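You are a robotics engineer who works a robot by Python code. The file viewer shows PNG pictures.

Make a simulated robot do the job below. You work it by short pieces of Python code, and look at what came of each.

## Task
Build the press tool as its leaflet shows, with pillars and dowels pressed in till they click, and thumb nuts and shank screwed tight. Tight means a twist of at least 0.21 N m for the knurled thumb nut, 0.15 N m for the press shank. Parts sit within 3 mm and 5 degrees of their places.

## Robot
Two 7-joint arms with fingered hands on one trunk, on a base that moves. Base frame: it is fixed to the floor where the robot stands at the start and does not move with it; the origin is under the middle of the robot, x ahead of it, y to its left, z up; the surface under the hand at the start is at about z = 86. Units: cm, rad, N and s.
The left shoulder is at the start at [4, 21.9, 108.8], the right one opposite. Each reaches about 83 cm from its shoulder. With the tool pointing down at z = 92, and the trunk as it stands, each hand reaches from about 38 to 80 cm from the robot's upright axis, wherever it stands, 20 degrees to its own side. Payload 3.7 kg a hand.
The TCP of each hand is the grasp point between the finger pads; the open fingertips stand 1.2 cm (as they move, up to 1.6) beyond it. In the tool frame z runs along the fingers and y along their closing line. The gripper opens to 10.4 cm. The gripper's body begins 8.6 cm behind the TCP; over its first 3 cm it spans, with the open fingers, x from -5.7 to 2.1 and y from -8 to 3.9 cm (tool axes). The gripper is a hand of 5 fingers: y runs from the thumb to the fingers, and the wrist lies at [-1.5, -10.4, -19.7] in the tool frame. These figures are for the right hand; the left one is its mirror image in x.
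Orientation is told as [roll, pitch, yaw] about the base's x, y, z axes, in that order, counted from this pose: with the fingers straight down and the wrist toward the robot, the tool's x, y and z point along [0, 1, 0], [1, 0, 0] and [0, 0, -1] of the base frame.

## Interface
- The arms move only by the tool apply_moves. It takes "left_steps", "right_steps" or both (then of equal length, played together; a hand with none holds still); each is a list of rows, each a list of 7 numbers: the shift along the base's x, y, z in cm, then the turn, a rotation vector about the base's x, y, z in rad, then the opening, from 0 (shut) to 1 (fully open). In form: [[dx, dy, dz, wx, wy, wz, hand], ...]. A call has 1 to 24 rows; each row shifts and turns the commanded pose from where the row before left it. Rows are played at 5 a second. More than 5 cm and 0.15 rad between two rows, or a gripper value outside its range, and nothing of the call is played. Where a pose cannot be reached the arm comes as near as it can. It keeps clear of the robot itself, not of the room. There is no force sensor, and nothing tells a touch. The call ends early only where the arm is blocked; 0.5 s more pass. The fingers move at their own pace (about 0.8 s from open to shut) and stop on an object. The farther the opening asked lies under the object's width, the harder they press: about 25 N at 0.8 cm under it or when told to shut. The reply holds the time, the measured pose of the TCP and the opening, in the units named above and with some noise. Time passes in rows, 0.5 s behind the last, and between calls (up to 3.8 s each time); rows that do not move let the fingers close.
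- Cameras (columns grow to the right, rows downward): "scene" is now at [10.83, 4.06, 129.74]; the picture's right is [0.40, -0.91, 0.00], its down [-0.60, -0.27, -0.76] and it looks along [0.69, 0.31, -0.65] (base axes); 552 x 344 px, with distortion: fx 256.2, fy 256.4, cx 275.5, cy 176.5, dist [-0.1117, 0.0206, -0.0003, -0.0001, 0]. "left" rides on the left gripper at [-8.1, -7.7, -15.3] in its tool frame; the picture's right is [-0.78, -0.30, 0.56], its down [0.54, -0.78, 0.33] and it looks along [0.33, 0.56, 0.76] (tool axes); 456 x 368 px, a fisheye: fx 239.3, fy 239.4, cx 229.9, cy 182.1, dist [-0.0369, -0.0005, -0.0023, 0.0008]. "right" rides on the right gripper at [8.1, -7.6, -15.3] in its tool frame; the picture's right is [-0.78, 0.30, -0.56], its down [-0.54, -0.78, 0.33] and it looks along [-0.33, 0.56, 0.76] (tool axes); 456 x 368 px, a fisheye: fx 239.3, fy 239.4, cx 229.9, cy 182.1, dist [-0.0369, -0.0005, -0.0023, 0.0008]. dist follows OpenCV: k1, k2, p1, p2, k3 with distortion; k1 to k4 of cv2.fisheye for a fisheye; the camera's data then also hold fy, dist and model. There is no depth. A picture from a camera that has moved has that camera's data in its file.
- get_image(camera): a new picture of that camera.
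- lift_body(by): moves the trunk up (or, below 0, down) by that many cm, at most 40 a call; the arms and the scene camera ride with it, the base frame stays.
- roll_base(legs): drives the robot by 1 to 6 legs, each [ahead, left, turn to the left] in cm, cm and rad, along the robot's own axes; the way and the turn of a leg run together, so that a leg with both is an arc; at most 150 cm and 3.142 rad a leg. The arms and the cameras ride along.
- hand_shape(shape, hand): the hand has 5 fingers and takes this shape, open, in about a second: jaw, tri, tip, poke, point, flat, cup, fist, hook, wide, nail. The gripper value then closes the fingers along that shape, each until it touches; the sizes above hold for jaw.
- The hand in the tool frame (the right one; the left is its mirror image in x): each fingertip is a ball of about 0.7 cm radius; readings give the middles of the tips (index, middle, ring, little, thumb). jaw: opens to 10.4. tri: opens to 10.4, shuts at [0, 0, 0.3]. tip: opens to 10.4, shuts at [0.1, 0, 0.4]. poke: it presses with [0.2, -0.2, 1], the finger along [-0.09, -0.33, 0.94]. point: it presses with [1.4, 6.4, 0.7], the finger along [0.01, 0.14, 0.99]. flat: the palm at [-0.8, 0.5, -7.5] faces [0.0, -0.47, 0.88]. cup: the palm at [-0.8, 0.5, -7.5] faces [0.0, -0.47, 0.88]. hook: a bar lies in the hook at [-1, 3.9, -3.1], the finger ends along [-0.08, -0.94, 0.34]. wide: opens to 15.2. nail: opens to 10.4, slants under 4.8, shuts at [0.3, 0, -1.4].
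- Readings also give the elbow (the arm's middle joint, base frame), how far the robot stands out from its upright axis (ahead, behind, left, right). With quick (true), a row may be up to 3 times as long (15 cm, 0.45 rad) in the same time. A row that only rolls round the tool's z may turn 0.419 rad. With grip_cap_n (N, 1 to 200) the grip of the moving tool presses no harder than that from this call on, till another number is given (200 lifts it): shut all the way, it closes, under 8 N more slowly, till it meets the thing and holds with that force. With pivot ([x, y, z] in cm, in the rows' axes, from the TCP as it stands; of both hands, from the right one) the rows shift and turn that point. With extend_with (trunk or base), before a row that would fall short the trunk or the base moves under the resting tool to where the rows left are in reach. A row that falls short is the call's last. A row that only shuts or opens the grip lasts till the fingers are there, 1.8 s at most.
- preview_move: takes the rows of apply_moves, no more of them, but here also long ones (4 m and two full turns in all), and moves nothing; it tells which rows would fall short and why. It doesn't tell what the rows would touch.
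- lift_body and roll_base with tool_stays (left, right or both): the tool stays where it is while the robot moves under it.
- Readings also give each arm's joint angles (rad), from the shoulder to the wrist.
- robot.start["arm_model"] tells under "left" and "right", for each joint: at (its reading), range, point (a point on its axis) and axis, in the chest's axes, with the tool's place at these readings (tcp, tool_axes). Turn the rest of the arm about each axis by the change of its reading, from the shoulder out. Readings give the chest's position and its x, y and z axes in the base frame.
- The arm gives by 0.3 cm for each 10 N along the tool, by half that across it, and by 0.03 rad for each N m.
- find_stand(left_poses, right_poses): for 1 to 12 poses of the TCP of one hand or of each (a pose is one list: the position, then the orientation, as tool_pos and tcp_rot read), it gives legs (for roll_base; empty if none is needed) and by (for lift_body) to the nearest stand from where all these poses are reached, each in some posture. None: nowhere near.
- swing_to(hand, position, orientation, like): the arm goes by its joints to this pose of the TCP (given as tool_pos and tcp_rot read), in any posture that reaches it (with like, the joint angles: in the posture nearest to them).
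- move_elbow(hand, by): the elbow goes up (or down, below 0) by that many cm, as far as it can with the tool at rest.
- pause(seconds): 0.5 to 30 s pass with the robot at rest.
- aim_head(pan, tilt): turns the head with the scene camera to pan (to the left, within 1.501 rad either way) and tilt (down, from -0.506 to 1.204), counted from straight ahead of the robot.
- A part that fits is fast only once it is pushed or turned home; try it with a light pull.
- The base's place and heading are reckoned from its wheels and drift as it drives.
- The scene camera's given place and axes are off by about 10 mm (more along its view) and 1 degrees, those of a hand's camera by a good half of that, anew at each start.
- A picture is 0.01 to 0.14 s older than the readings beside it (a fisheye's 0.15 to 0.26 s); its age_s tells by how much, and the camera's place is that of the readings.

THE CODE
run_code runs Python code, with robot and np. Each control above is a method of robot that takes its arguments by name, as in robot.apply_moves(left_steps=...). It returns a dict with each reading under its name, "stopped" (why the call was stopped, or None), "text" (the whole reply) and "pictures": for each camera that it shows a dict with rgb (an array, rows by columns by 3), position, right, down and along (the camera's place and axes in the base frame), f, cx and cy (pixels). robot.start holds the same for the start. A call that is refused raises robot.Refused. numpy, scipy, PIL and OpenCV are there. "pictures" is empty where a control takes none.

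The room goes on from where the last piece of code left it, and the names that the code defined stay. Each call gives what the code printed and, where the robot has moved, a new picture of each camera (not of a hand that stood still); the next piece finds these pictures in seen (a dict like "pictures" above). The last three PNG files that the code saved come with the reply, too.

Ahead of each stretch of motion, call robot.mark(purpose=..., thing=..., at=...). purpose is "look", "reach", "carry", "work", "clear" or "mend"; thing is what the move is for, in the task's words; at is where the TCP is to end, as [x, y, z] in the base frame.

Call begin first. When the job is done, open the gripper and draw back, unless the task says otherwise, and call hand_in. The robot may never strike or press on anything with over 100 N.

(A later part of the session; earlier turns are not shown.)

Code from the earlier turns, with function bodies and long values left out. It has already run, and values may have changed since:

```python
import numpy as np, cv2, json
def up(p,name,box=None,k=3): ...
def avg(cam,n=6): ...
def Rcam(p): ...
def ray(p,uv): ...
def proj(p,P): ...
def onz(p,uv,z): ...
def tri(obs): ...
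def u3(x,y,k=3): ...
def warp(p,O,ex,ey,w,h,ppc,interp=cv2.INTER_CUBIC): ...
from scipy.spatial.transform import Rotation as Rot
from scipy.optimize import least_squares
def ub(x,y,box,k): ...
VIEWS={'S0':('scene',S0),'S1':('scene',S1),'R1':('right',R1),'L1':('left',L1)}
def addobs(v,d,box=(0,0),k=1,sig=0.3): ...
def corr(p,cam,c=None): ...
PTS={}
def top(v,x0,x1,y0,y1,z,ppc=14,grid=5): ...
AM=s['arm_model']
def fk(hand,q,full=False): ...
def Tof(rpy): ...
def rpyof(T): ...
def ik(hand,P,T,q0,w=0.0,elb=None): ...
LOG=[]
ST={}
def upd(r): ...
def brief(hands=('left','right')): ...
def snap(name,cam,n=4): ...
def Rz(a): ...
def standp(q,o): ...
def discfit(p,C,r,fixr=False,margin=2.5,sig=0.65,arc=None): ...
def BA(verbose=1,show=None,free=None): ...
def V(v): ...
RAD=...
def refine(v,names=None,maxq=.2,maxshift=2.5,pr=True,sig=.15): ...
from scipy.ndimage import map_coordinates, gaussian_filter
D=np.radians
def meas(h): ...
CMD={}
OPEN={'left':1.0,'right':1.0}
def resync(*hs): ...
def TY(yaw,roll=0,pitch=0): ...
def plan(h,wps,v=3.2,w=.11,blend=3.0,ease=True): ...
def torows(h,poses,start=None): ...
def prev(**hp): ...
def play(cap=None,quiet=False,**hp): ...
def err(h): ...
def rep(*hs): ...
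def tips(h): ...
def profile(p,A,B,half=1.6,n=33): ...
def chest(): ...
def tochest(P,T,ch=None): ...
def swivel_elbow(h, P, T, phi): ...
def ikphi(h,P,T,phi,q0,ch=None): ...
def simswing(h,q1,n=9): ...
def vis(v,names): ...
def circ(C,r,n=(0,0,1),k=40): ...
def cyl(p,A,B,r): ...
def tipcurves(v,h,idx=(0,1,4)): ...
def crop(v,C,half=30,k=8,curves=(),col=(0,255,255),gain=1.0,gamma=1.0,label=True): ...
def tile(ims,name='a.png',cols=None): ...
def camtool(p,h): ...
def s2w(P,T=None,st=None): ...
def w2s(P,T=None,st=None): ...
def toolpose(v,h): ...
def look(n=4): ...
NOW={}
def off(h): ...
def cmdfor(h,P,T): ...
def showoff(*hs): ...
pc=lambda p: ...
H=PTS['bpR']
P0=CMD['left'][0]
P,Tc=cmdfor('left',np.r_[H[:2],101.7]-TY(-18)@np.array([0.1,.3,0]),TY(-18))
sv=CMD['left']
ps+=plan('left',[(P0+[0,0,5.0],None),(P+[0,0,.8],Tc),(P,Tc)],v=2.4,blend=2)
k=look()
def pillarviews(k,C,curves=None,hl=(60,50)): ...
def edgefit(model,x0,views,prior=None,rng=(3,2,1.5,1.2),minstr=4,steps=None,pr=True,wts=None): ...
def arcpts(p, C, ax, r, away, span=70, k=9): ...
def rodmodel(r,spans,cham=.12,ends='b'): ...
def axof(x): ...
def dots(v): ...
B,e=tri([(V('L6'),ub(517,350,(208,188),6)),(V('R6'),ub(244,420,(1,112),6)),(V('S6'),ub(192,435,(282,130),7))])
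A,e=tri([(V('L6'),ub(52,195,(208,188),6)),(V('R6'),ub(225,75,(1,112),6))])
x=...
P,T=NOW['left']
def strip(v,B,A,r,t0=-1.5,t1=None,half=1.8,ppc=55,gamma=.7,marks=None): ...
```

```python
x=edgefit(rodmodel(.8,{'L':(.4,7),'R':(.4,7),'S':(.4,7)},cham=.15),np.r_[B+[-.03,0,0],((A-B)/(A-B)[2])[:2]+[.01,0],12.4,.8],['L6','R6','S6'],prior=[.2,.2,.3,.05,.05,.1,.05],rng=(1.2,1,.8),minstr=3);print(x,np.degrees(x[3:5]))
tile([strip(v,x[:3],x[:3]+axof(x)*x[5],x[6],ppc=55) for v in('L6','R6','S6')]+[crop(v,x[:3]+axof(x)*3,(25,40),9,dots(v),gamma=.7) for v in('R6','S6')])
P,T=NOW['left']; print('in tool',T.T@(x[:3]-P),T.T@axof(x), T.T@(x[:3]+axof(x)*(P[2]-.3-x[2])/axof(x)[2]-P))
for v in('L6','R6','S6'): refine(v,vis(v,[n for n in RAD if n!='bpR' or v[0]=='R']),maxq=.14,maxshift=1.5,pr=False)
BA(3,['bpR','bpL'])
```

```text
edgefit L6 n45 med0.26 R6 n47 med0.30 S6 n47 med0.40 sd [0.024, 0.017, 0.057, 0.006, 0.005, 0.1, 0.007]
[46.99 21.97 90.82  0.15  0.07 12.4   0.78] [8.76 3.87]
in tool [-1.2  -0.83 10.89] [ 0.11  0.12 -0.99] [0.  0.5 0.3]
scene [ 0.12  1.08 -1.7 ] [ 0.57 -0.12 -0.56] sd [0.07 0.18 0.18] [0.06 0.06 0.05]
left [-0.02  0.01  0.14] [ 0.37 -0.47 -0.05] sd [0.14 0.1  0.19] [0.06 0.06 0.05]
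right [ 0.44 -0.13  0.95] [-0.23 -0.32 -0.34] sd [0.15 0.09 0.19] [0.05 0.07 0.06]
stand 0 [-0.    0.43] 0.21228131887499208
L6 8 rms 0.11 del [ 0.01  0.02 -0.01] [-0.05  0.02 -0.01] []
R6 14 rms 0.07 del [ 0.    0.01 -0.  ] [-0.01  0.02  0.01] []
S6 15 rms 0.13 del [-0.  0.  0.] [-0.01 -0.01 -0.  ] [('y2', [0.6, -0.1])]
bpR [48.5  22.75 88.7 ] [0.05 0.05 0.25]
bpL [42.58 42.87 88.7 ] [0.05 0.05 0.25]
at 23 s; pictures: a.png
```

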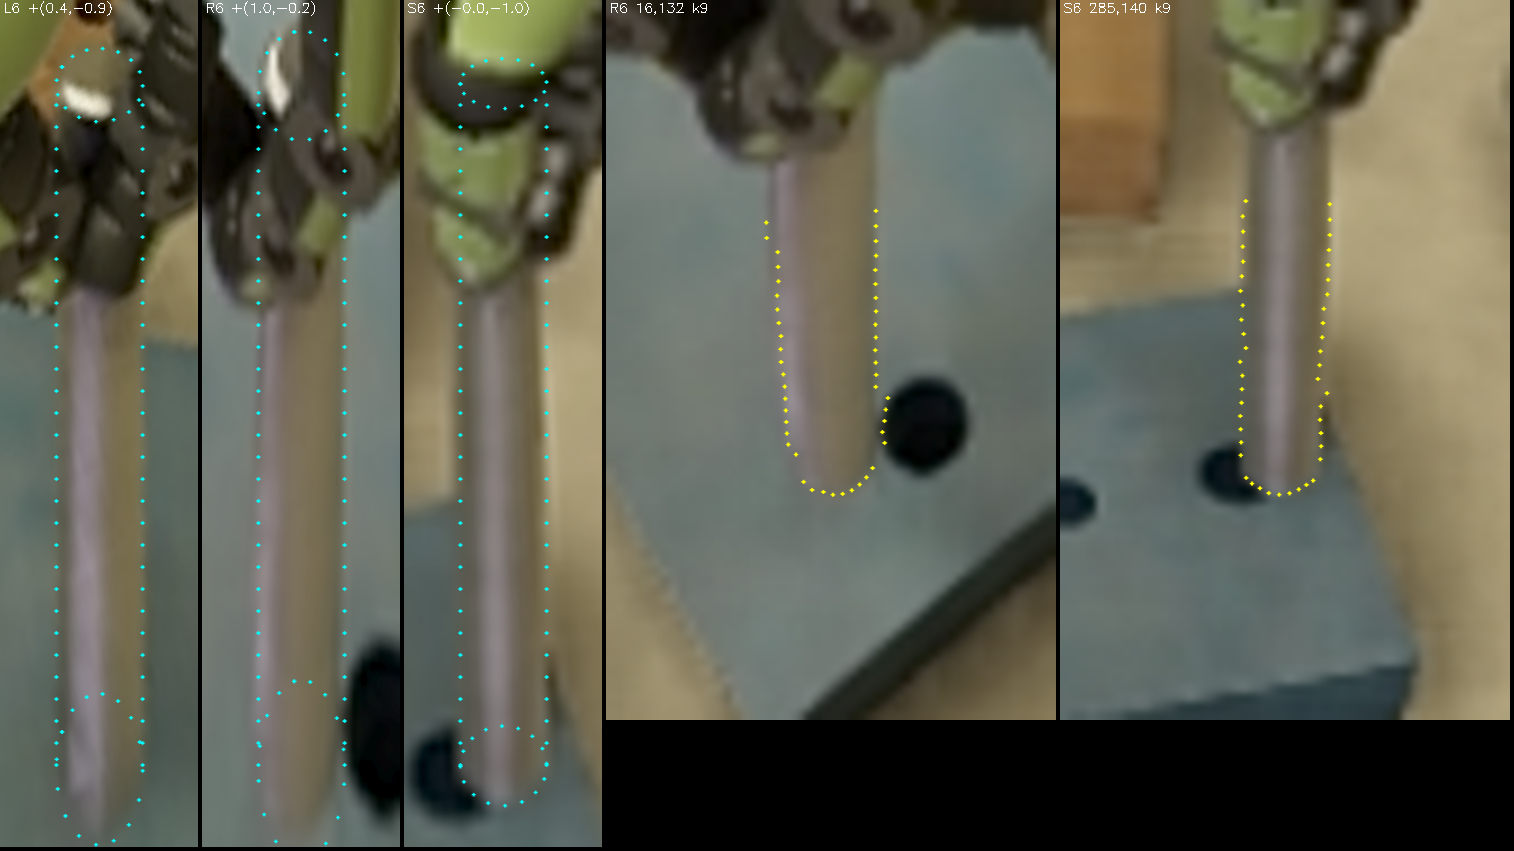

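```python
def rotto(a,b):
    a=np.array(a,float)/np.linalg.norm(a);b=np.array(b,float)/np.linalg.norm(b);c=np.cross(a,b);n=np.linalg.norm(c)
    return np.eye(3) if n<1e-9 else Rot.from_rotvec(c/n*np.arctan2(n,a@b)).as_matrix()
def movepart(h,Bnow,Bdes,R=np.eye(3)):
    P,T=s2w(*NOW[h]); return cmdfor(h,np.array(Bdes)+R@(P-Bnow),R@T)
def keep(h,B,ax):
    P,T=s2w(*NOW[h]); HELD[h]=(T.T@(B-P),T.T@ax)
def held(h):
    P,T=s2w(*NOW[h]); return P+T@HELD[h][0],T@HELD[h][1]
HELD={}
H=PTS['bpR']; keep('left',x[:3],axof(x))
P,Tc=movepart('left',x[:3],H+[0,0,.45],rotto(axof(x),[0,0,1]))
play(left=plan('left',[(P+[0,0,.7],Tc),(P,Tc)],v=.9,w=.06,blend=.5)); tips('left')
k=look(); showoff('left'); B,ax=held('left'); print('predicted',B-H,np.degrees(ax[:2]))
vs=[a+str(k) for a in 'LRS']
x=edgefit(rodmodel(.8,{'L':(.8,7,''),'R':(.8,7,''),'S':(.8,7,'')},cham=.15),np.r_[B,ax[:2]/ax[2],12.4,.78],vs,prior=[.2,.2,.05,.05,.05,.1,.03],rng=(1.5,1,.8),minstr=3);print(x[:3]-H,np.degrees(x[3:5]))
tile([strip(v,x[:3],x[:3]+axof(x)*x[5],x[6],ppc=55,marks=[circ(H,.82,k=25)]) for v in vs]+[crop(v,x[:3]+axof(x)*3,(25,40),9,dots(v),gamma=.7) for v in vs[:2]])
```

```text
t24.5 left [47.86, 22.79, 100.06] rpy [  6.3   -6.76 -18.39] err [-0.02 -0.09  0.05] [0.14 0.27 0.  ] w 0.52 elb [33.42, 54.85, 125.35] q [2.13, 0.14, -1.72, 2.0, 1.26, -1.24, 1.47] chestz 108.72
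left tri [[-0.84, -0.12, 0.07], [1.01, 1.36, 0.48], [2.49, -0.51, -6.65], [3.73, -0.45, -6.92], [-0.05, -0.65, 0.12]]
left cam-derived [ 47.96  22.92 100.09] [  6.35  -6.71 -18.48] minus cmd [0.07 0.05 0.08] [ 0.2   0.3  -0.08]
predicted [-0.1   0.04  0.41] [0.41 0.  ]
edgefit L7 n36 med0.21 R7 n36 med0.27 S7 n30 med0.17 sd [0.035, 0.027, 0.05, 0.007, 0.006, 0.1, 0.007]
[0.11 0.15 0.41] [0.54 0.26]
at 25 s; pictures: scene, left, a.png
```

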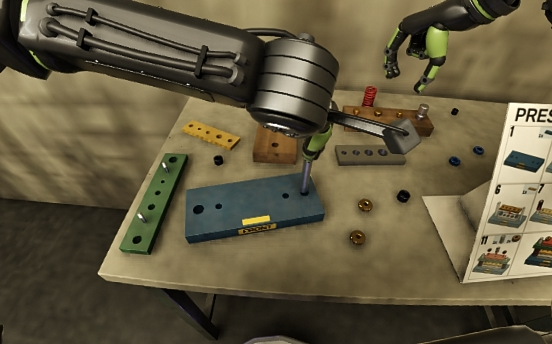

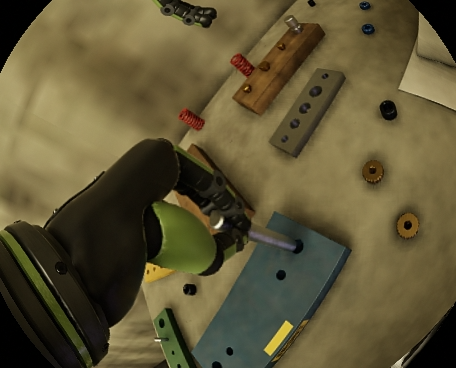

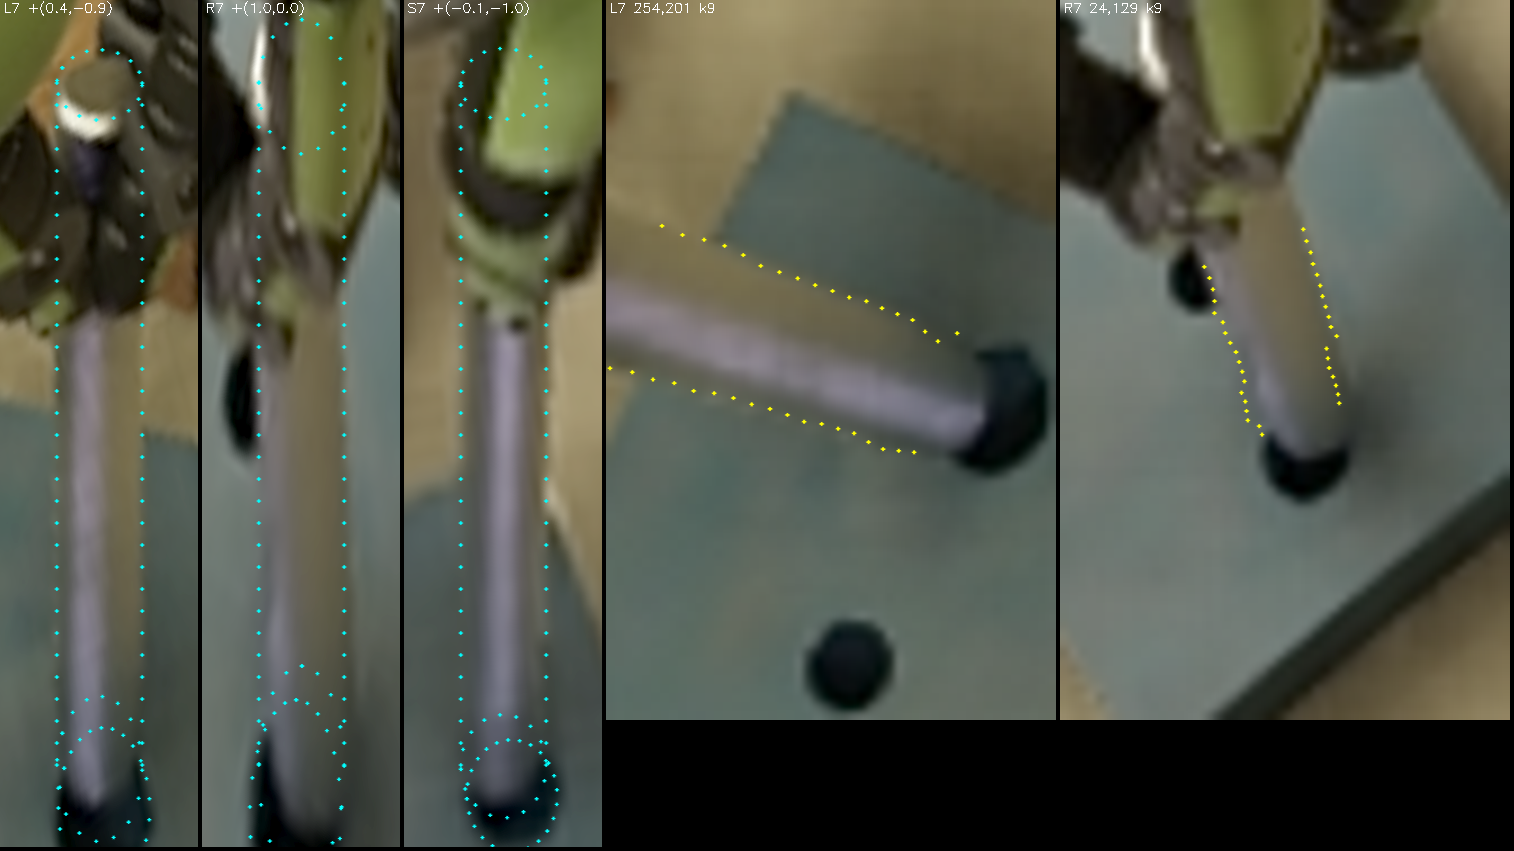

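```python
keep('left',x[:3],axof(x))
P,Tc=movepart('left',x[:3],H+[0,0,.3],rotto(axof(x),[0,0,1]))
robot.mark(purpose="work",thing="thin pillar",at=(P-[0,0,2.4]).tolist())
ps=[(P,Tc,0.)]+[(P-[0,0,d],Tc,0.) for d in(.25,.55,.9,1.3,1.6,1.8)]
play(left=ps); tips('left')
def quick(h):
    p=avg(h,3); NOW[h]=camtool(p,h); return p
quick('left'); showoff('left'); print('foot (if no slip)',held('left')[0]-H)
```

```text
t26.4 left [47.62, 22.57, 97.97] rpy [  6.53  -7.22 -18.39] err [-0.05 -0.11 -0.12] [-0.05  0.3   0.03] w 0.48 elb [33.88, 54.28, 124.67] q [2.1, 0.13, -1.75, 2.03, 1.19, -1.24, 1.53] chestz 108.84
left tri [[-0.83, -0.22, 0.06], [1.01, 1.36, 0.48], [2.49, -0.51, -6.65], [3.73, -0.45, -6.92], [0.03, -0.79, 0.25]]
left cam-derived [47.74 22.76 98.03] [  6.7   -7.34 -18.47] minus cmd [ 0.07  0.08 -0.06] [ 0.07  0.13 -0.02]
foot (if no slip) [ 0.03  0.01 -1.65]
at 26 s; pictures: scene, left
```

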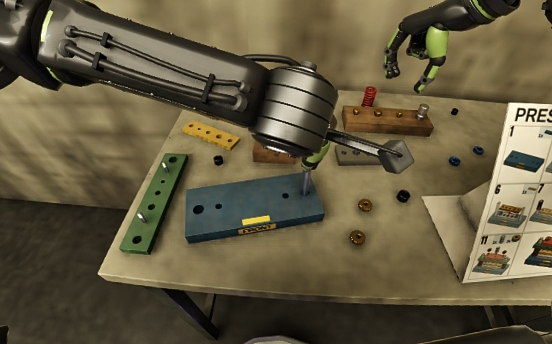

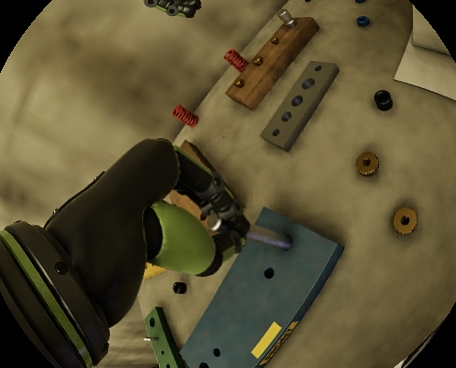

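```python
def push(h,d,n=3,cap=None,vec=(0,0,-1)):
    P,T=CMD[h]; ok=play(**{h:[(P+np.array(vec)*d*(i+1)/n,T,OPEN[h]) for i in range(n)]},quiet=True,cap=cap)
    p=quick(h); e,r=off(h); print('t%.1f push %.2f -> z %.2f off'%(ST['t'],d,NOW[h][0][2]),e,np.degrees(r),'w',ST[h+'_grip_width'],'chest',ST['chest position'][2],'read',ST[h+'_tool_pos'][2]); return e,p
e,p=push('left',.8); print(held('left')[0]-H); tips('left')
if e[2]<.8: e,p=push('left',.7); print(held('left')[0]-H); tips('left')
k=look(); vs=[a+str(k) for a in 'LRS']
tile([strip(v,H+[0,0,-2],H+[0,0,10.3],.8,ppc=55,marks=[circ(H,.82,k=25)]) for v in vs])
```

```text
t27.4 push 0.80 -> z 97.54 off [-0.04  0.04  0.25] [ 0.03 -0.04  0.03] w 0.53 chest 108.85 read 97.55
[-0.05 -0.04 -2.13]
left tri [[-0.65, -0.32, -0.04], [0.85, 1.41, 0.44], [2.49, -0.51, -6.65], [3.73, -0.45, -6.92], [0.19, -0.78, 0.12]]
t28.3 push 0.70 -> z 97.57 off [ 0.18 -0.05  0.98] [-0.1  -0.62  0.21] w 0.59 chest 108.77 read 97.55
[ 0.28 -0.15 -2.09]
left tri [[-0.65, -0.32, -0.04], [0.83, 1.44, 0.38], [2.49, -0.51, -6.65], [3.73, -0.45, -6.92], [0.19, -0.78, 0.12]]
at 28 s; pictures: scene, left, a.png
```

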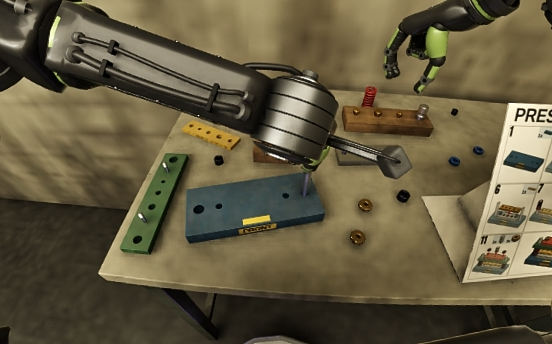

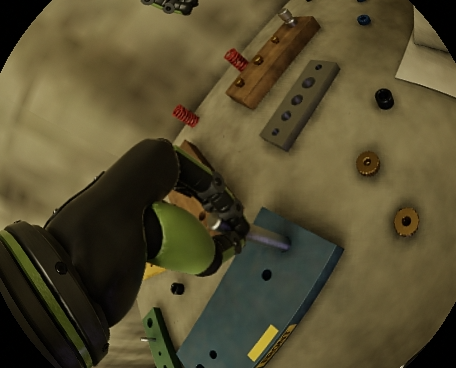

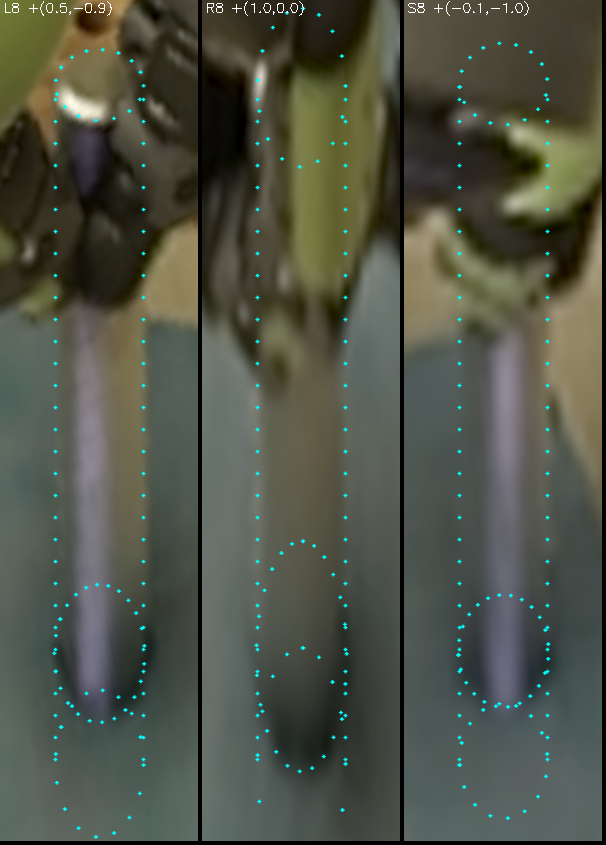

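```python
e,p=push('left',1.35,n=3,vec=(0,0,1)); print(held('left')[0]-H); tips('left')
k=look(); vs=[a+str(k) for a in 'LRS']
tile([strip(v,H+[0,0,-2],H+[0,0,10.3],.8,ppc=45,marks=[circ(H,.82,k=25)]) for v in vs])
```

```text
t29.4 push 1.35 -> z 97.55 off [ 0.11  0.03 -0.39] [ 0.22  0.44 -0.12] w 0.56 chest 108.72 read 97.51
[ 0.01 -0.01 -2.13]
left tri [[-0.66, -0.16, 0.0], [0.88, 1.64, 0.56], [2.49, -0.51, -6.65], [3.73, -0.45, -6.92], [0.18, -0.72, 0.16]]
at 29 s; pictures: scene, a.png
```

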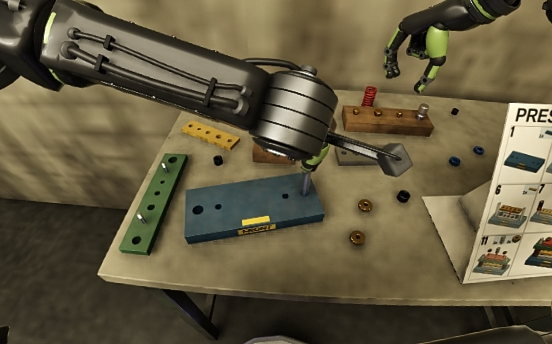

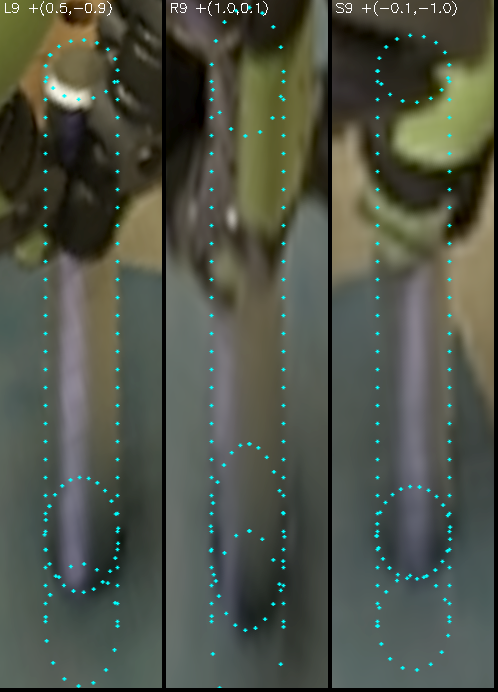

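```python
def seq(h,*parts):
    """chain of plan() argument tuples (wps,kwargs) or lists of poses"""
    sv=(CMD[h],OPEN[h]); out=[]
    for pt in parts:
        ps=plan(h,pt[0],**pt[1]) if isinstance(pt,tuple) else pt
        out+=ps; CMD[h]=ps[-1][:2]; OPEN[h]=ps[-1][2]
    CMD[h],OPEN[h]=sv; return out
def hold(h,n): return [(CMD[h][0],CMD[h][1],OPEN[h])]*n
P,T=CMD['left']; P=P-[0,0,.35]
pl=seq('left',[(P,T,.2),(P,T,.38),(P+[0,0,.8],T,.4)],([(P+[0,0,7],T),([58,57,107],TY(-35))],dict(blend=4)))
pr=seq('right',hold('right',6),([([70,25,107],TY(24)),([73.7,29.9,102.5],TY(20),.42)],dict(blend=5,v=2.6)))
prev(left=pl,right=pr)
robot.mark(purpose="clear",thing="thin pillar",at=[58,57,107])
play(left=pl[:6],quiet=True)
robot.mark(purpose="reach",thing="thick pillar",at=[73.8,29.9,97.7])
play(left=pl[6:],right=pr[3:]); tips('right')
k=look(); showoff('left','right'); vs=[a+str(k) for a in 'LRS']
for v in vs: refine(v,vis(v,[n for n in RAD if n!='bpR']),maxq=.14,maxshift=1.5,pr=False)
BA(3,['bpL','bdL','bdR'])
tile([strip(v,PTS['pFb'],PTS['pFt'],1.0,ppc=45) for v in vs]+[strip(v,H,H+[0,0,10.25],.8,ppc=45) for v in vs])
```

```text
left 18 rows: every row is in reach
right 19 rows: every row is in reach
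STOP/EXTRA stopped in row 16 (right hand): the arm was blocked; the commanded pose is now the measured one {'stopped in row 16 (right hand)': 'the arm was blocked; the commanded pose is now the measured one'}
t36.2 left [57.86, 57.36, 106.96] rpy [ -0.06   0.11 -35.01] err [-0.14  0.36 -0.04] [ 0.02  0.13 -0.01] w 4.23 elb [23.81, 73.37, 117.29] q [1.97, 0.85, -1.59, 1.39, 1.92, -1.26, -0.21] chestz 108.57
t36.2 right [73.59, 29.47, 103.67] rpy [-0.52 -0.8  20.57] err [-0.11 -0.43  1.17] [-0.21 -0.93  0.57] w 4.33 elb [45.87, 2.25, 116.83] q [1.83, 0.3, -1.52, 1.06, -1.79, 1.25, -2.53] chestz 108.57
right tri [[0.92, 2.73, 0.41], [-0.93, 3.01, 0.38], [-2.57, -0.69, -5.51], [-3.64, -0.72, -6.19], [0.07, -2.96, 0.29]]
left cam-derived [ 57.85  57.41 106.94] [ -0.02   0.17 -35.01] minus cmd [-0.15  0.41 -0.06] [ 0.08  0.15 -0.01]
right cam-derived [ 73.51  29.23 103.63] [-0.55 -0.86 20.52] minus cmd [-0.19 -0.67  1.13] [-0.22 -1.    0.52]
scene [ 0.02  1.19 -1.64] [ 0.59 -0.13 -0.58] sd [0.06 0.17 0.18] [0.05 0.05 0.04]
left [-0.03  0.12  0.25] [ 0.34 -0.48 -0.09] sd [0.14 0.1  0.18] [0.05 0.05 0.04]
right [ 0.28 -0.19  0.99] [-0.22 -0.33 -0.37] sd [0.15 0.09 0.18] [0.05 0.06 0.05]
stand 0 [-0.02  0.42] 0.18986974042205934
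L10 16 rms 0.12 del [-0.02 -0.02  0.05] [ 0.01 -0.07 -0.03] []
R10 4 rms 0.35 del [-0.03 -0.02 -0.01] [ 0.04 -0.1   0.01] [('r0', [-0.5, 0.2]), ('r1', [-0.8, 0.1])]
S10 17 rms 0.09 del [-0.  0. -0.] [-0.01 -0.01 -0.02] []
bpL [42.53 42.97 88.6 ] [0.04 0.04 0.24]
bdL [43.63 39.24 88.61] [0.04 0.04 0.24]
bdR [47.37 26.6  88.6 ] [0.04 0.04 0.24]
at 36 s; pictures: scene, right, left, a.png
```

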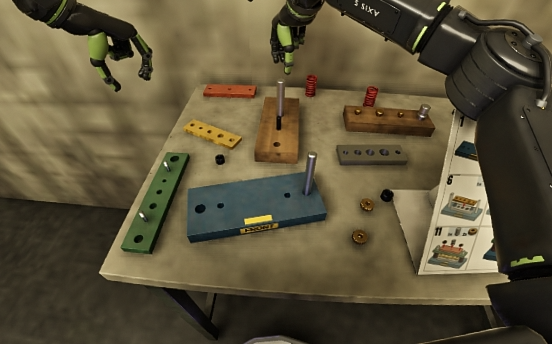

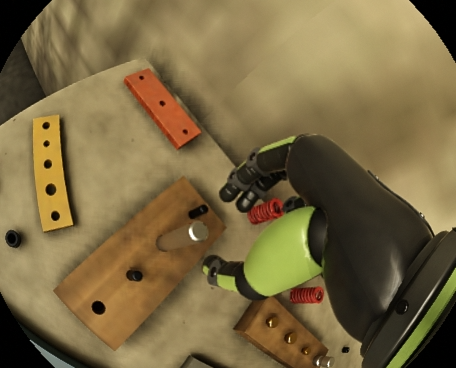

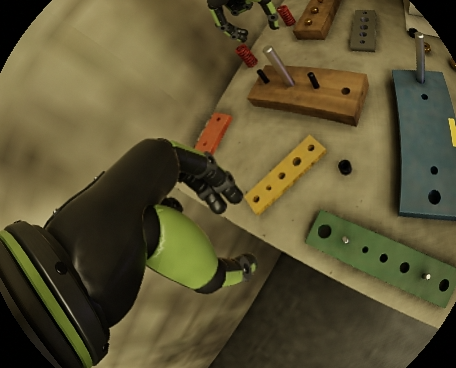

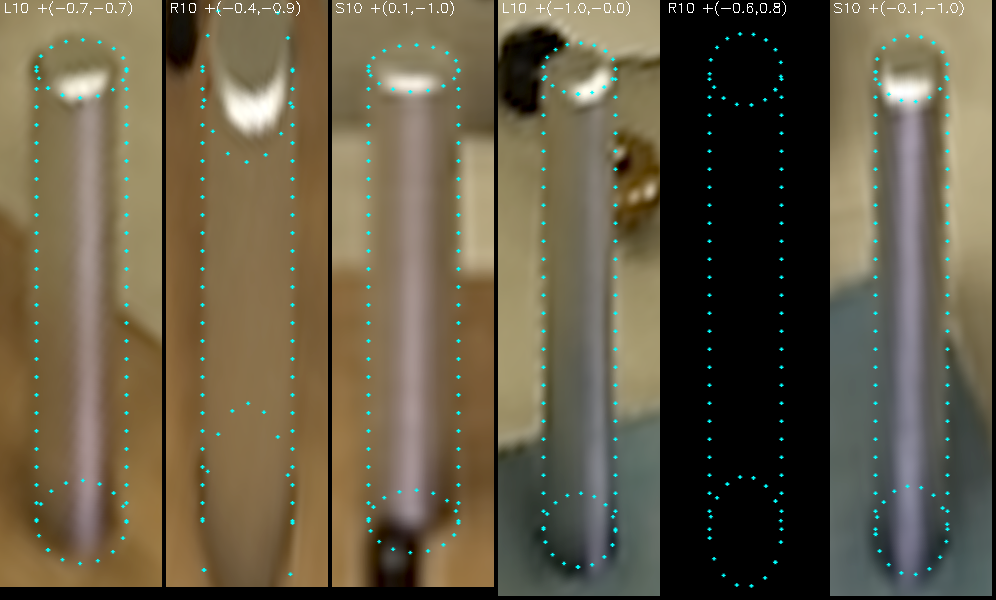

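```python
resync('right'); print(LOG[-1]['stopped']); print(ST['text'][:300])
up(255*(VIEWS['S10'][1]['rgb']/255)**.75,'a.png',box=(300,0,552,344),k=4)
up(255*(VIEWS['L10'][1]['rgb']/255)**.75,'b.png',box=(330,0,456,110),k=6)
```

```text
stopped in row 16 (right hand): the arm was blocked; the commanded pose is now the measured one
t: 36.2
left_tool_pos: [57.86, 57.36, 106.96]
left_tcp_rot: [-0.001, 0.002, -0.611]
left_grip_width: 4.23
left_shape: tri
left_fingertips: [[-0.92, 2.82, 0.44], [0.91, 2.79, 0.33], [2.47, -0.68, -5.48], [3.66, -0.96, -6.18], [0.01, -2.9, 0.3]]
left_joint angles: [1.969, 0.846, -1.588, 1.393, 1.916,
at 36 s; pictures: a.png, b.png
```

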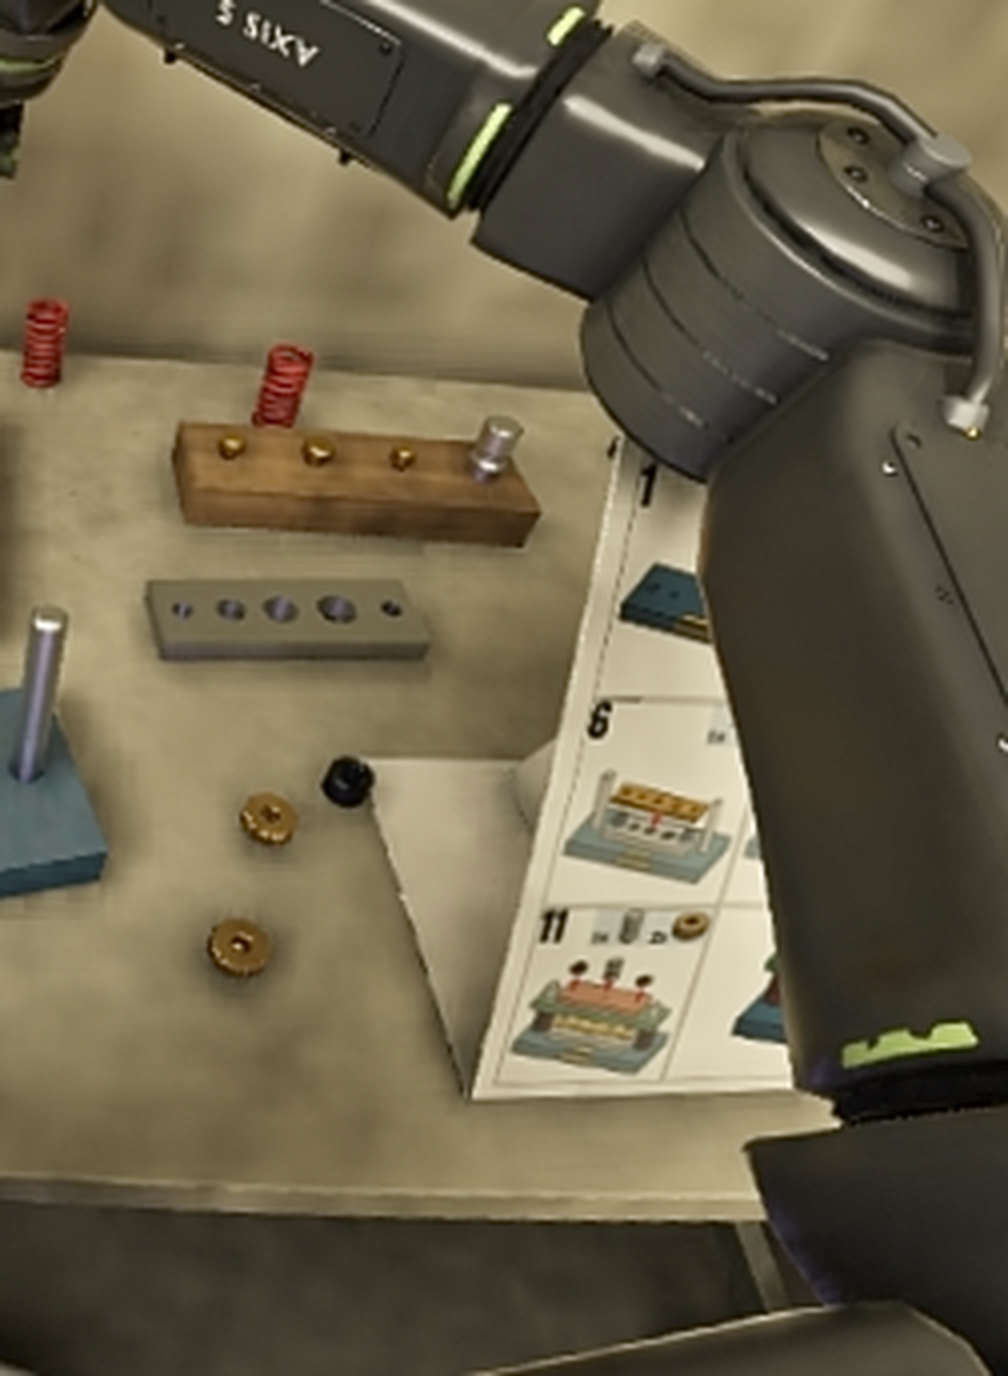

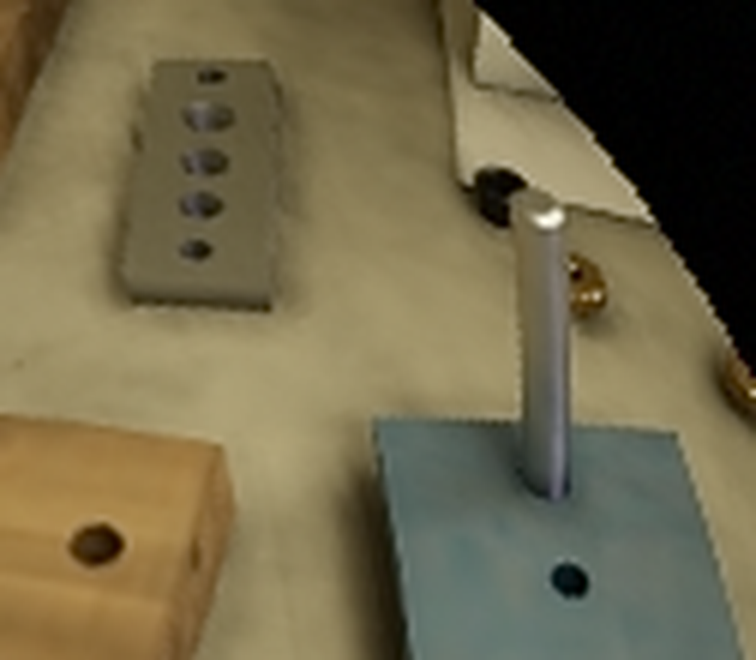

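```python
ZT=86.15
print('old foot',onz(V('S2'),u3(1267,589),ZT+.4),'old BL',onz(V('S2'),u3(1391,847),ZT+.4))
print('new foot',onz(V('S10'),ub(360,760,(300,0),4),ZT+.4),onz(V('L10'),ub(458,182,(330,0),6),ZT+.4),'new BL',onz(V('S10'),ub(470,1098,(300,0),4),ZT+.4),onz(V('S10'),ub(790,1090,(300,0),4),ZT+.4))
print('bush',tri([(V('S10'),ub(349,782,(300,0),4)),(V('L10'),ub(500,196,(330,0),6))]))
def jac(h,q):
    p,T,pts,ax=fk(h,q,True); return p,T,np.vstack([np.cross(ax,p-pts).T,ax.T]),pts
def phi_of(h,q):
    p,T,pts,_=fk(h,q,True); S=pts[1];W=pts[5];u=(W-S)/np.linalg.norm(W-S);sg=1 if h=='left' else -1
    dn=np.array([0,0,-1.])+u*u[2]; dn/=np.linalg.norm(dn); out=np.cross(u,dn)*sg; e=pts[3]-S
    return np.degrees(np.arctan2(e@out,e@dn))%360
def simik(h,q,poses,ch=None,W=None,sub=3):
    q=np.array(q,float); out=[]; W=np.ones(7) if W is None else W
    p0,T0_=fk(h,q)
    for P,T,*_ in poses:
        Pc,Tc=tochest(P,T,ch); rv=Rot.from_matrix(Tc@T0_.T).as_rotvec()
        for s_ in np.arange(1,sub+1)/sub:
            Pt=p0+(Pc-p0)*s_; Tt=Rot.from_rotvec(rv*s_).as_matrix()@T0_
            for it in range(2):
                p,t,J,_=jac(h,q); e=np.r_[Pt-p,30*Rot.from_matrix(Tt@t.T).as_rotvec()]; J[3:]*=30
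                q=q+W*(J.T@np.linalg.solve((J*W)@J.T+.5*np.eye(6),e))
        p0,T0_=Pc,Tc; out.append(q.copy())
    return np.array(out)
for h in('right','left'):
    last=None
    for L in LOG[3:]:
        q=np.array(L[h+'_joint angles'])
        if last is not None and np.abs(q-last[h+'_joint angles']).max()>.15:
            ch=(np.array(L['chest position']),np.array(L['chest axes']).T); p,T=fk(h,q); P=ch[1]@p+ch[0];T=ch[1]@T
            qs=simik(h,last[h+'_joint angles'],[(P,T)],ch,sub=20)[-1]
            print(h,L['t'],'phi from %.0f real %.0f minnorm %.0f'%(phi_of(h,last[h+'_joint angles']),phi_of(h,q),phi_of(h,qs)),q,qs)
        last=L
```

```text
old foot [[51.19 -2.78 86.55]] old BL [[32.48 -5.17 86.55]]
new foot [[52.31  4.41 86.55]] [[52.71  4.96 86.55]] new BL [[33.63  3.18 86.55]] [[ 34.51 -12.33  86.55]]
bush (array([50.87,  5.25, 86.44]), [0.04, 0.04])
right 10.3 phi from 96 real 74 minnorm 70 [ 1.86  1.1  -1.28  1.78 -1.5   1.45 -2.85] [ 1.78  1.08 -1.17  1.78 -1.53  1.5  -2.84]
right 36.2 phi from 73 real 90 minnorm 87 [ 1.83  0.3  -1.52  1.06 -1.79  1.25 -2.53] [ 1.79  0.3  -1.45  1.06 -1.85  1.28 -2.54]
left 15.1 phi from 89 real 104 minnorm 138 [ 2.09  0.36 -1.63  1.54  1.62 -1.22  0.75] [-0.66  2.91  0.95  1.54  2.13 -0.81  0.6 ]
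left 23.0 phi from 106 real 114 minnorm 112 [ 2.1   0.19 -1.67  1.89  1.45 -1.2   1.31] [ 2.08  0.2  -1.65  1.89  1.43 -1.23  1.31]
left 24.5 phi from 114 real 119 minnorm 119 [ 2.13  0.14 -1.72  2.    1.26 -1.24  1.47] [ 2.14  0.14 -1.73  2.    1.26 -1.23  1.47]
left 31.7 phi from 119 real 118 minnorm 118 [ 2.19  0.22 -1.67  1.97  1.37 -1.24  1.33] [ 2.19  0.22 -1.67  1.97  1.37 -1.24  1.33]
left 36.2 phi from 118 real 87 minnorm 87 [ 1.97  0.85 -1.59  1.39  1.92 -1.26 -0.21] [ 1.98  0.85 -1.6   1.39  1.92 -1.25 -0.21]
at 36 s; pictures: none, as the robot has not moved
```

```python
LEAF0=dict(BL=np.array([32.48,-5.17,86.55]),foot=np.array([51.19,-2.78,86.55]))
LEAF=dict(BL=np.array([33.63,3.18,86.55]),foot=np.array([52.4,4.6,86.55]))
def leafdist(X):
    f=LEAF['foot']-LEAF['BL']; f/=np.linalg.norm(f); ex=np.array([f[1],-f[0],0]); up_=f*15.1+np.array([0,0,25.8]); L=np.linalg.norm(up_); up_/=L
    d=X-LEAF['BL']; a=np.clip(d@ex,0,42);b=np.clip(d@up_,0,L); d1=np.linalg.norm(d-a[:,None]*ex-b[:,None]*up_,axis=1)
    a=np.clip(d@ex,6,36);b=np.clip(d@f,3,18);c=np.clip(d[:,2],0,np.minimum(b*1.7,(19-b)*3)); d2=np.linalg.norm(d-a[:,None]*ex-b[:,None]*f-c[:,None]*[0,0,1],axis=1)
    return np.minimum(d1,d2)
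POSTS={'pilR':(48.5,22.8,99,.8),'pilFar':(73.8,30,99,1.0),'sgA':(91,21.5,92,1.4),'sgB':(86.5,3.6,92,1.4),'shank':(76.6,-8.6,93.5,1.1)}
def spheres(h,q,ch):
    p,T,pts,ax=fk(h,q,True); c,R=ch; p=R@p+c;T=R@T;pts=pts@R.T+c; ax=ax@R.T; sg=1 if h=='left' else -1; S=[]
    for t in np.linspace(0,1,7): S.append((pts[1]+t*(pts[3]-pts[1]),6,'upper'))
    for t in(-2.5,2.5): S.append((pts[3]+t*ax[3],6,'elbow'))
    for t in np.linspace(.15,1,7): S.append((pts[3]+t*(pts[5]-pts[3]),5.2,'fore'))
    S.append((pts[6],4.6,'wrist'))
    for v_,r in(([1.5,-5,-12.5],4.3),([1.7,-1,-9.5],4.0),([1.7,2,-6.5],3.5),([0,-4,-6],2.2),([-8.6,-8.5,-16.5],3),([-4.5,-8.5,-16.5],2)): S.append((p+T@(np.array(v_)*[sg,1,1]),r,'hand' if v_[0]>-4 else 'cam'))
    return S
def check(h,poses,q=None,ch=None,skip=(),pr=True):
    ch=ch or chest(); q=ST[h+'_joint angles'] if q is None else q; Q=simik(h,q,poses,ch); best={}
    lo,hi=np.array(AM[h]['range']).T
    for i,qq in enumerate(Q):
        S=spheres(h,qq,ch); X=np.array([s2w(a[0]) for a in S]); r=np.array([a[1] for a in S])
        ds={'leaf':leafdist(X)-r,'wall':95.5-X[:,0]-r,'table':np.where((X[:,0]>25)&(X[:,1]<62),X[:,2]-ZT-r,99)}
        for n,(x_,y_,z_,rr) in POSTS.items():
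            if n not in skip: ds[n]=np.linalg.norm(np.c_[np.maximum(np.hypot(X[:,0]-x_,X[:,1]-y_)-rr,0),np.maximum(X[:,2]-z_,0)],axis=1)-r
        for n,d in ds.items():
            j=d.argmin()
            if n not in best or d[j]<best[n][0]: best[n]=(d[j],S[j][2],i)
    mg=np.minimum(Q-lo,hi-Q); c,R=ch; p,T,pts,_=fk(h,Q[-1],True)
    if pr: print(h,len(poses),'rows; clear:',', '.join('%s %.1f(%s,%d)'%(n,*b) for n,b in best.items() if b[0]<6 or n=='leaf'),'| margin %.2f j%d'%(mg.min(),mg.min(0).argmin()+1),'| end q',Q[-1],'phi %.0f'%phi_of(h,Q[-1]),'elb',(R@pts[3]+c).round(0),'miss %.1f'%np.linalg.norm(R@p+c-poses[-1][0]))
    return Q
check('right',hold('right',1))
c,R=chest(); ch12=(c+[0,0,12],R); qr=np.array(ST['right_joint angles'])
def sim(h,start,wps,q,ch,**kw):
    sv=CMD[h]; CMD[h]=start; ps=plan(h,wps); CMD[h]=sv; return check(h,ps,q,ch,**kw)[-1],ps[-1][:2]
for phi in(120,140):
    st=(CMD['right'][0]+[0,0,12],CMD['right'][1]); q,e,E=ikphi('right',*st,phi,qr,ch12); print('phi',phi,q,E)
    for wps in([([73.8,30,97.7],TY(15))],[([72,33,103],None),([42.5,43,101],TY(25)),([42.5,43,97],None)],[([42.5,43,106],None),([80,30,100],TY(10)),([80,30,91.5],None)],[([80,30,103],None),([43.6,39.2,103],TY(16)),([43.6,39.2,91.5],None)]):
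        q,st=sim('right',st,wps,q,ch12,skip=['pilFar'])
```

```text
right 1 rows; clear: leaf -3.1(elbow,0) | margin 0.47 j7 | end q [ 1.82  0.3  -1.52  1.05 -1.79  1.25 -2.53] phi 90 elb [ 46.   2. 116.] miss 0.0
phi 120 [ 2.07  0.25 -2.04  1.05 -1.35  0.98 -2.53] [ 43.51   3.48 134.83]
right 8 rows; clear: leaf 7.9(elbow,7) | margin 0.32 j3 | end q [ 1.85  0.2  -2.24  1.14 -1.62  0.71 -2.13] phi 128 elb [ 46.   5. 128.] miss 0.0
right 15 rows; clear: leaf 8.4(elbow,0) | margin 0.24 j2 | end q [ 2.12 -0.16 -2.12  1.94 -1.98  0.98 -1.09] phi 137 elb [ 41.  16. 136.] miss 0.0
right 20 rows; clear: leaf 1.7(elbow,19) | margin 0.25 j2 | end q [ 1.55  0.01 -2.14  0.53 -1.48  0.72 -2.46] phi 122 elb [ 46.  12. 119.] miss 0.0
right 21 rows; clear: leaf 1.9(elbow,0) | margin 0.23 j2 | end q [ 2.01 -0.18 -2.25  1.98 -2.11  1.05 -0.86] phi 137 elb [ 42.  16. 133.] miss 0.0
phi 140 [ 2.21  0.15 -2.38  1.05 -1.    0.82 -2.62] [ 41.48   5.92 138.3 ]
right 8 rows; clear: leaf 13.4(elbow,7) | margin -0.08 j3 | end q [ 2.    0.02 -2.64  1.14 -1.18  0.47 -2.21] phi 154 elb [ 44.  10. 132.] miss 0.0
right 15 rows; clear: leaf 13.9(elbow,0) | margin -0.54 j2 | end q [ 3.02 -0.95 -2.51  1.94 -1.14 -0.16 -1.12] phi 216 elb [ 14.  31. 138.] miss 0.0
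right 20 rows; clear: leaf 3.8(elbow,19) | margin -0.48 j2 | end q [ 1.62 -0.06 -2.51  0.53 -1.08  0.62 -2.5 ] phi 143 elb [ 46.  13. 120.] miss 0.0
right 21 rows; clear: leaf 4.3(elbow,0) | margin -0.84 j2 | end q [ 3.15 -1.24 -2.5   1.98 -0.97 -0.33 -0.97] phi 232 elb [ 11.  35. 130.] miss 0.0
at 36 s; pictures: none, as the robot has not moved
```

```python
robot.mark(purpose="mend",thing="right elbow off the leaflet",at=[73.6,29.5,115.6])
upd(robot.lift_body(by=12,tool_stays='left')); resync('right'); rep('left','right')
upd(robot.move_elbow(hand='right',by=5.5)); resync('right'); rep('right'); print(phi_of('right',ST['right_joint angles']),phi_of('left',ST['left_joint angles']))
upd(robot.aim_head(pan=-0.1,tilt=0.98))
k=look(); showoff('left','right'); vs=[a+str(k) for a in 'LRS']
for v in vs: refine(v,vis(v,[n for n in RAD if n!='bpR']),maxq=.14,maxshift=2,pr=False)
BA(3,['bpL','bdL','bdR'])
up(255*(VIEWS[vs[2]][1]['rgb']/255)**.75,'a.png',box=(230,0,552,344),k=3)
```

```text
t38.8 left [58.06, 57.28, 106.87] rpy [ -0.06   0.11 -35.01] err [ 0.06  0.28 -0.13] [ 0.02  0.13 -0.01] w 4.23 elb [22.54, 74.86, 124.67] q [1.77, 0.94, -1.66, 1.56, 1.8, -1.0, -0.2] chestz 120.89
t38.8 right [73.56, 29.33, 115.67] rpy [-0.46 -0.63 20.45] err [0. 0. 0.] [0. 0. 0.] w 4.33 elb [45.78, 2.01, 128.87] q [1.82, 0.31, -1.51, 1.07, -1.8, 1.26, -2.52] chestz 120.89
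t40.0 right [73.67, 29.38, 115.66] rpy [-0.46 -0.63 20.45] err [0. 0. 0.] [0. 0. 0.] w 4.33 elb [43.8, 2.47, 133.9] q [2.03, 0.28, -1.93, 1.06, -1.45, 1.04, -2.52] chestz 120.79
113.51282857037545 91.68027297905392
left cam-derived [ 57.97  57.32 106.96] [  0.02   0.14 -35.1 ] minus cmd [-0.03  0.32 -0.04] [ 0.1  0.1 -0.1]
right cam-derived [ 73.7   29.32 115.7 ] [-0.46 -0.62 20.36] minus cmd [ 0.03 -0.06  0.04] [-0.01  0.01 -0.09]
scene [-0.02  1.2  -1.7 ] [ 0.63 -0.08 -0.53] sd [0.06 0.14 0.14] [0.05 0.05 0.04]
left [-0.04  0.12  0.2 ] [ 0.38 -0.5  -0.04] sd [0.11 0.09 0.15] [0.05 0.05 0.04]
right [ 0.25 -0.14  0.93] [-0.22 -0.29 -0.28] sd [0.12 0.08 0.14] [0.04 0.06 0.04]
stand 0 [-0.04  0.41] 0.17850796049194578
L11 15 rms 0.22 del [-0.01  0.01  0.01] [-0.04 -0.02 -0.01] [('r1', [0.6, -0.8])]
R11 10 rms 0.16 del [-0.05  0.03 -0.02] [-0.05 -0.16 -0.03] []
S11 18 rms 0.08 del [ 0. -0. -0.] [ 0.   -0.   -0.02] []
bpL [42.54 42.98 88.64] [0.04 0.04 0.2 ]
bdL [43.64 39.25 88.64] [0.04 0.04 0.2 ]
bdR [47.35 26.59 88.63] [0.04 0.04 0.2 ]
at 41 s; pictures: scene, right, a.png
```

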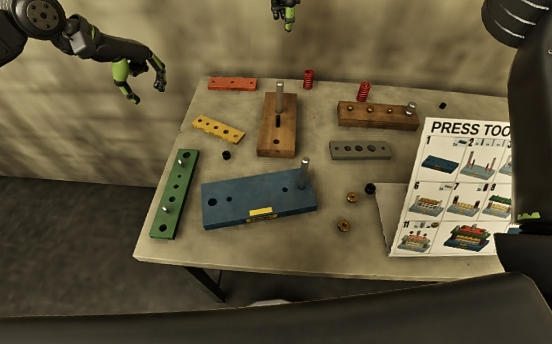

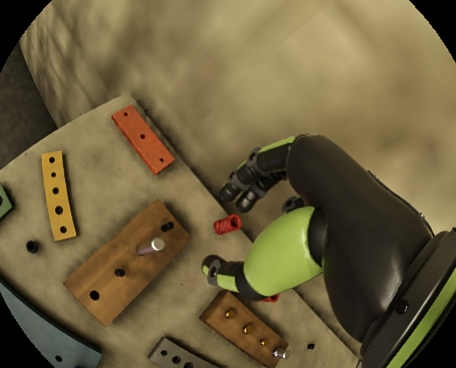

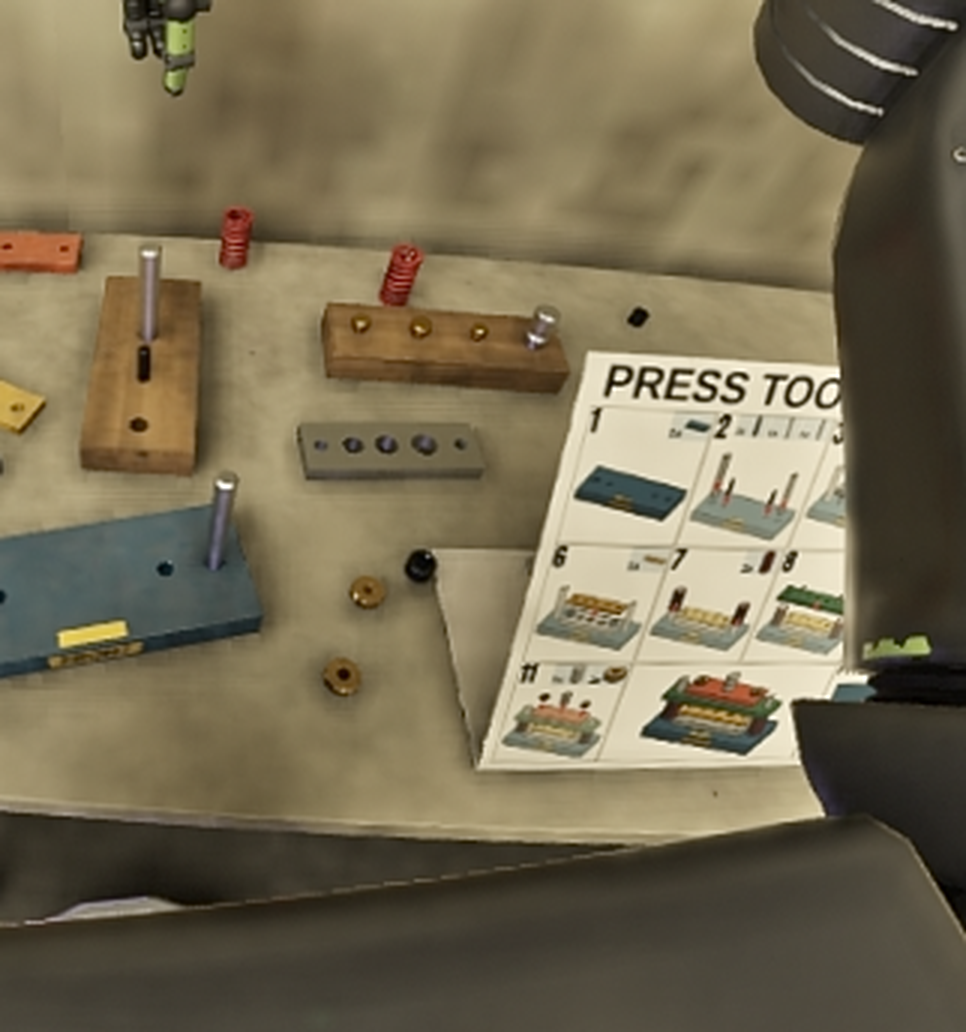

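```python
VSIG=[0.03,0.0012]; BA(0)
x=edgefit(rodmodel(1.0,{'L':(.5,9,''),'R':(.5,9,''),'S':(2,9,'')}),np.r_[73.8,29.95,88.9,0,0,10.05,1.0],['L10','R10','S10','R4','R11','L11','S11','S0','R1'],prior=[.2,.2,.01,.03,.03,.1,.05],rng=(1.5,1,.8),minstr=3);print(x,np.degrees(x[3:5]))
Gp=x[:3]+axof(x)*8.5; print(Gp); PF=x.copy()
T=TY(15); G=np.r_[Gp[:2],97.65]-T@np.array([0,.15,0])
P,Tc=cmdfor('right',G,T)
ps=plan('right',[(P+[0,0,3.6],Tc,.4)],v=3)
check('right',ps+[(P,Tc,.3)],skip=['pilFar'])
robot.mark(purpose="reach",thing="thick pillar",at=G.tolist())
play(right=ps); tips('right')
k=look(); showoff('right'); vs=[a+str(k) for a in 'LRS']
tile([strip(v,x[:3],x[:3]+axof(x)*10.05,1.0,ppc=40) for v in vs]+[crop(vs[1],Gp+[0,0,3],(45,45),5,tipcurves(vs[1],'right')+cyl(V(vs[1]),x[:3],x[:3]+axof(x)*10.05,1.0),gamma=.7)])
```

```text
edgefit L10 n48 med0.26 R10 n41 med0.51 S10 n39 med0.23 R4 n50 med0.22 R11 n35 med0.22 L11 n47 med0.18 S11 n41 med0.20 S0 n41 med0.12 R1 n50 med0.15 sd [0.029, 0.016, 0.01, 0.004, 0.003, 0.1, 0.006]
[73.95 29.92 88.9   0.01  0.02 10.05  0.98] [0.33 0.9 ]
[74.   30.05 97.4 ]
right 8 rows; clear: leaf 6.1(elbow,7) | margin 0.45 j3 | end q [ 1.79  0.23 -2.12  1.15 -1.73  0.79 -2.13] phi 120 elb [ 47.   4. 126.] miss 0.0
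t43.3 right [73.4, 29.98, 101.45] rpy [-0.29  0.17 15.24] err [-0.42 -0.1   0.24] [-0.33  0.1   0.15] w 4.18 elb [45.72, 3.46, 128.52] q [1.86, 0.26, -2.09, 1.18, -1.67, 0.84, -2.17] chestz 120.58
right tri [[0.92, 2.73, 0.41], [-0.92, 2.9, 0.39], [-2.57, -0.69, -5.51], [-3.64, -0.72, -6.19], [-0.07, -2.93, 0.31]]
right cam-derived [ 73.5   29.85 101.32] [-0.17  0.09 15.25] minus cmd [-0.32 -0.23  0.11] [-0.19  0.05  0.16]
at 43 s; pictures: scene, right, a.png
```

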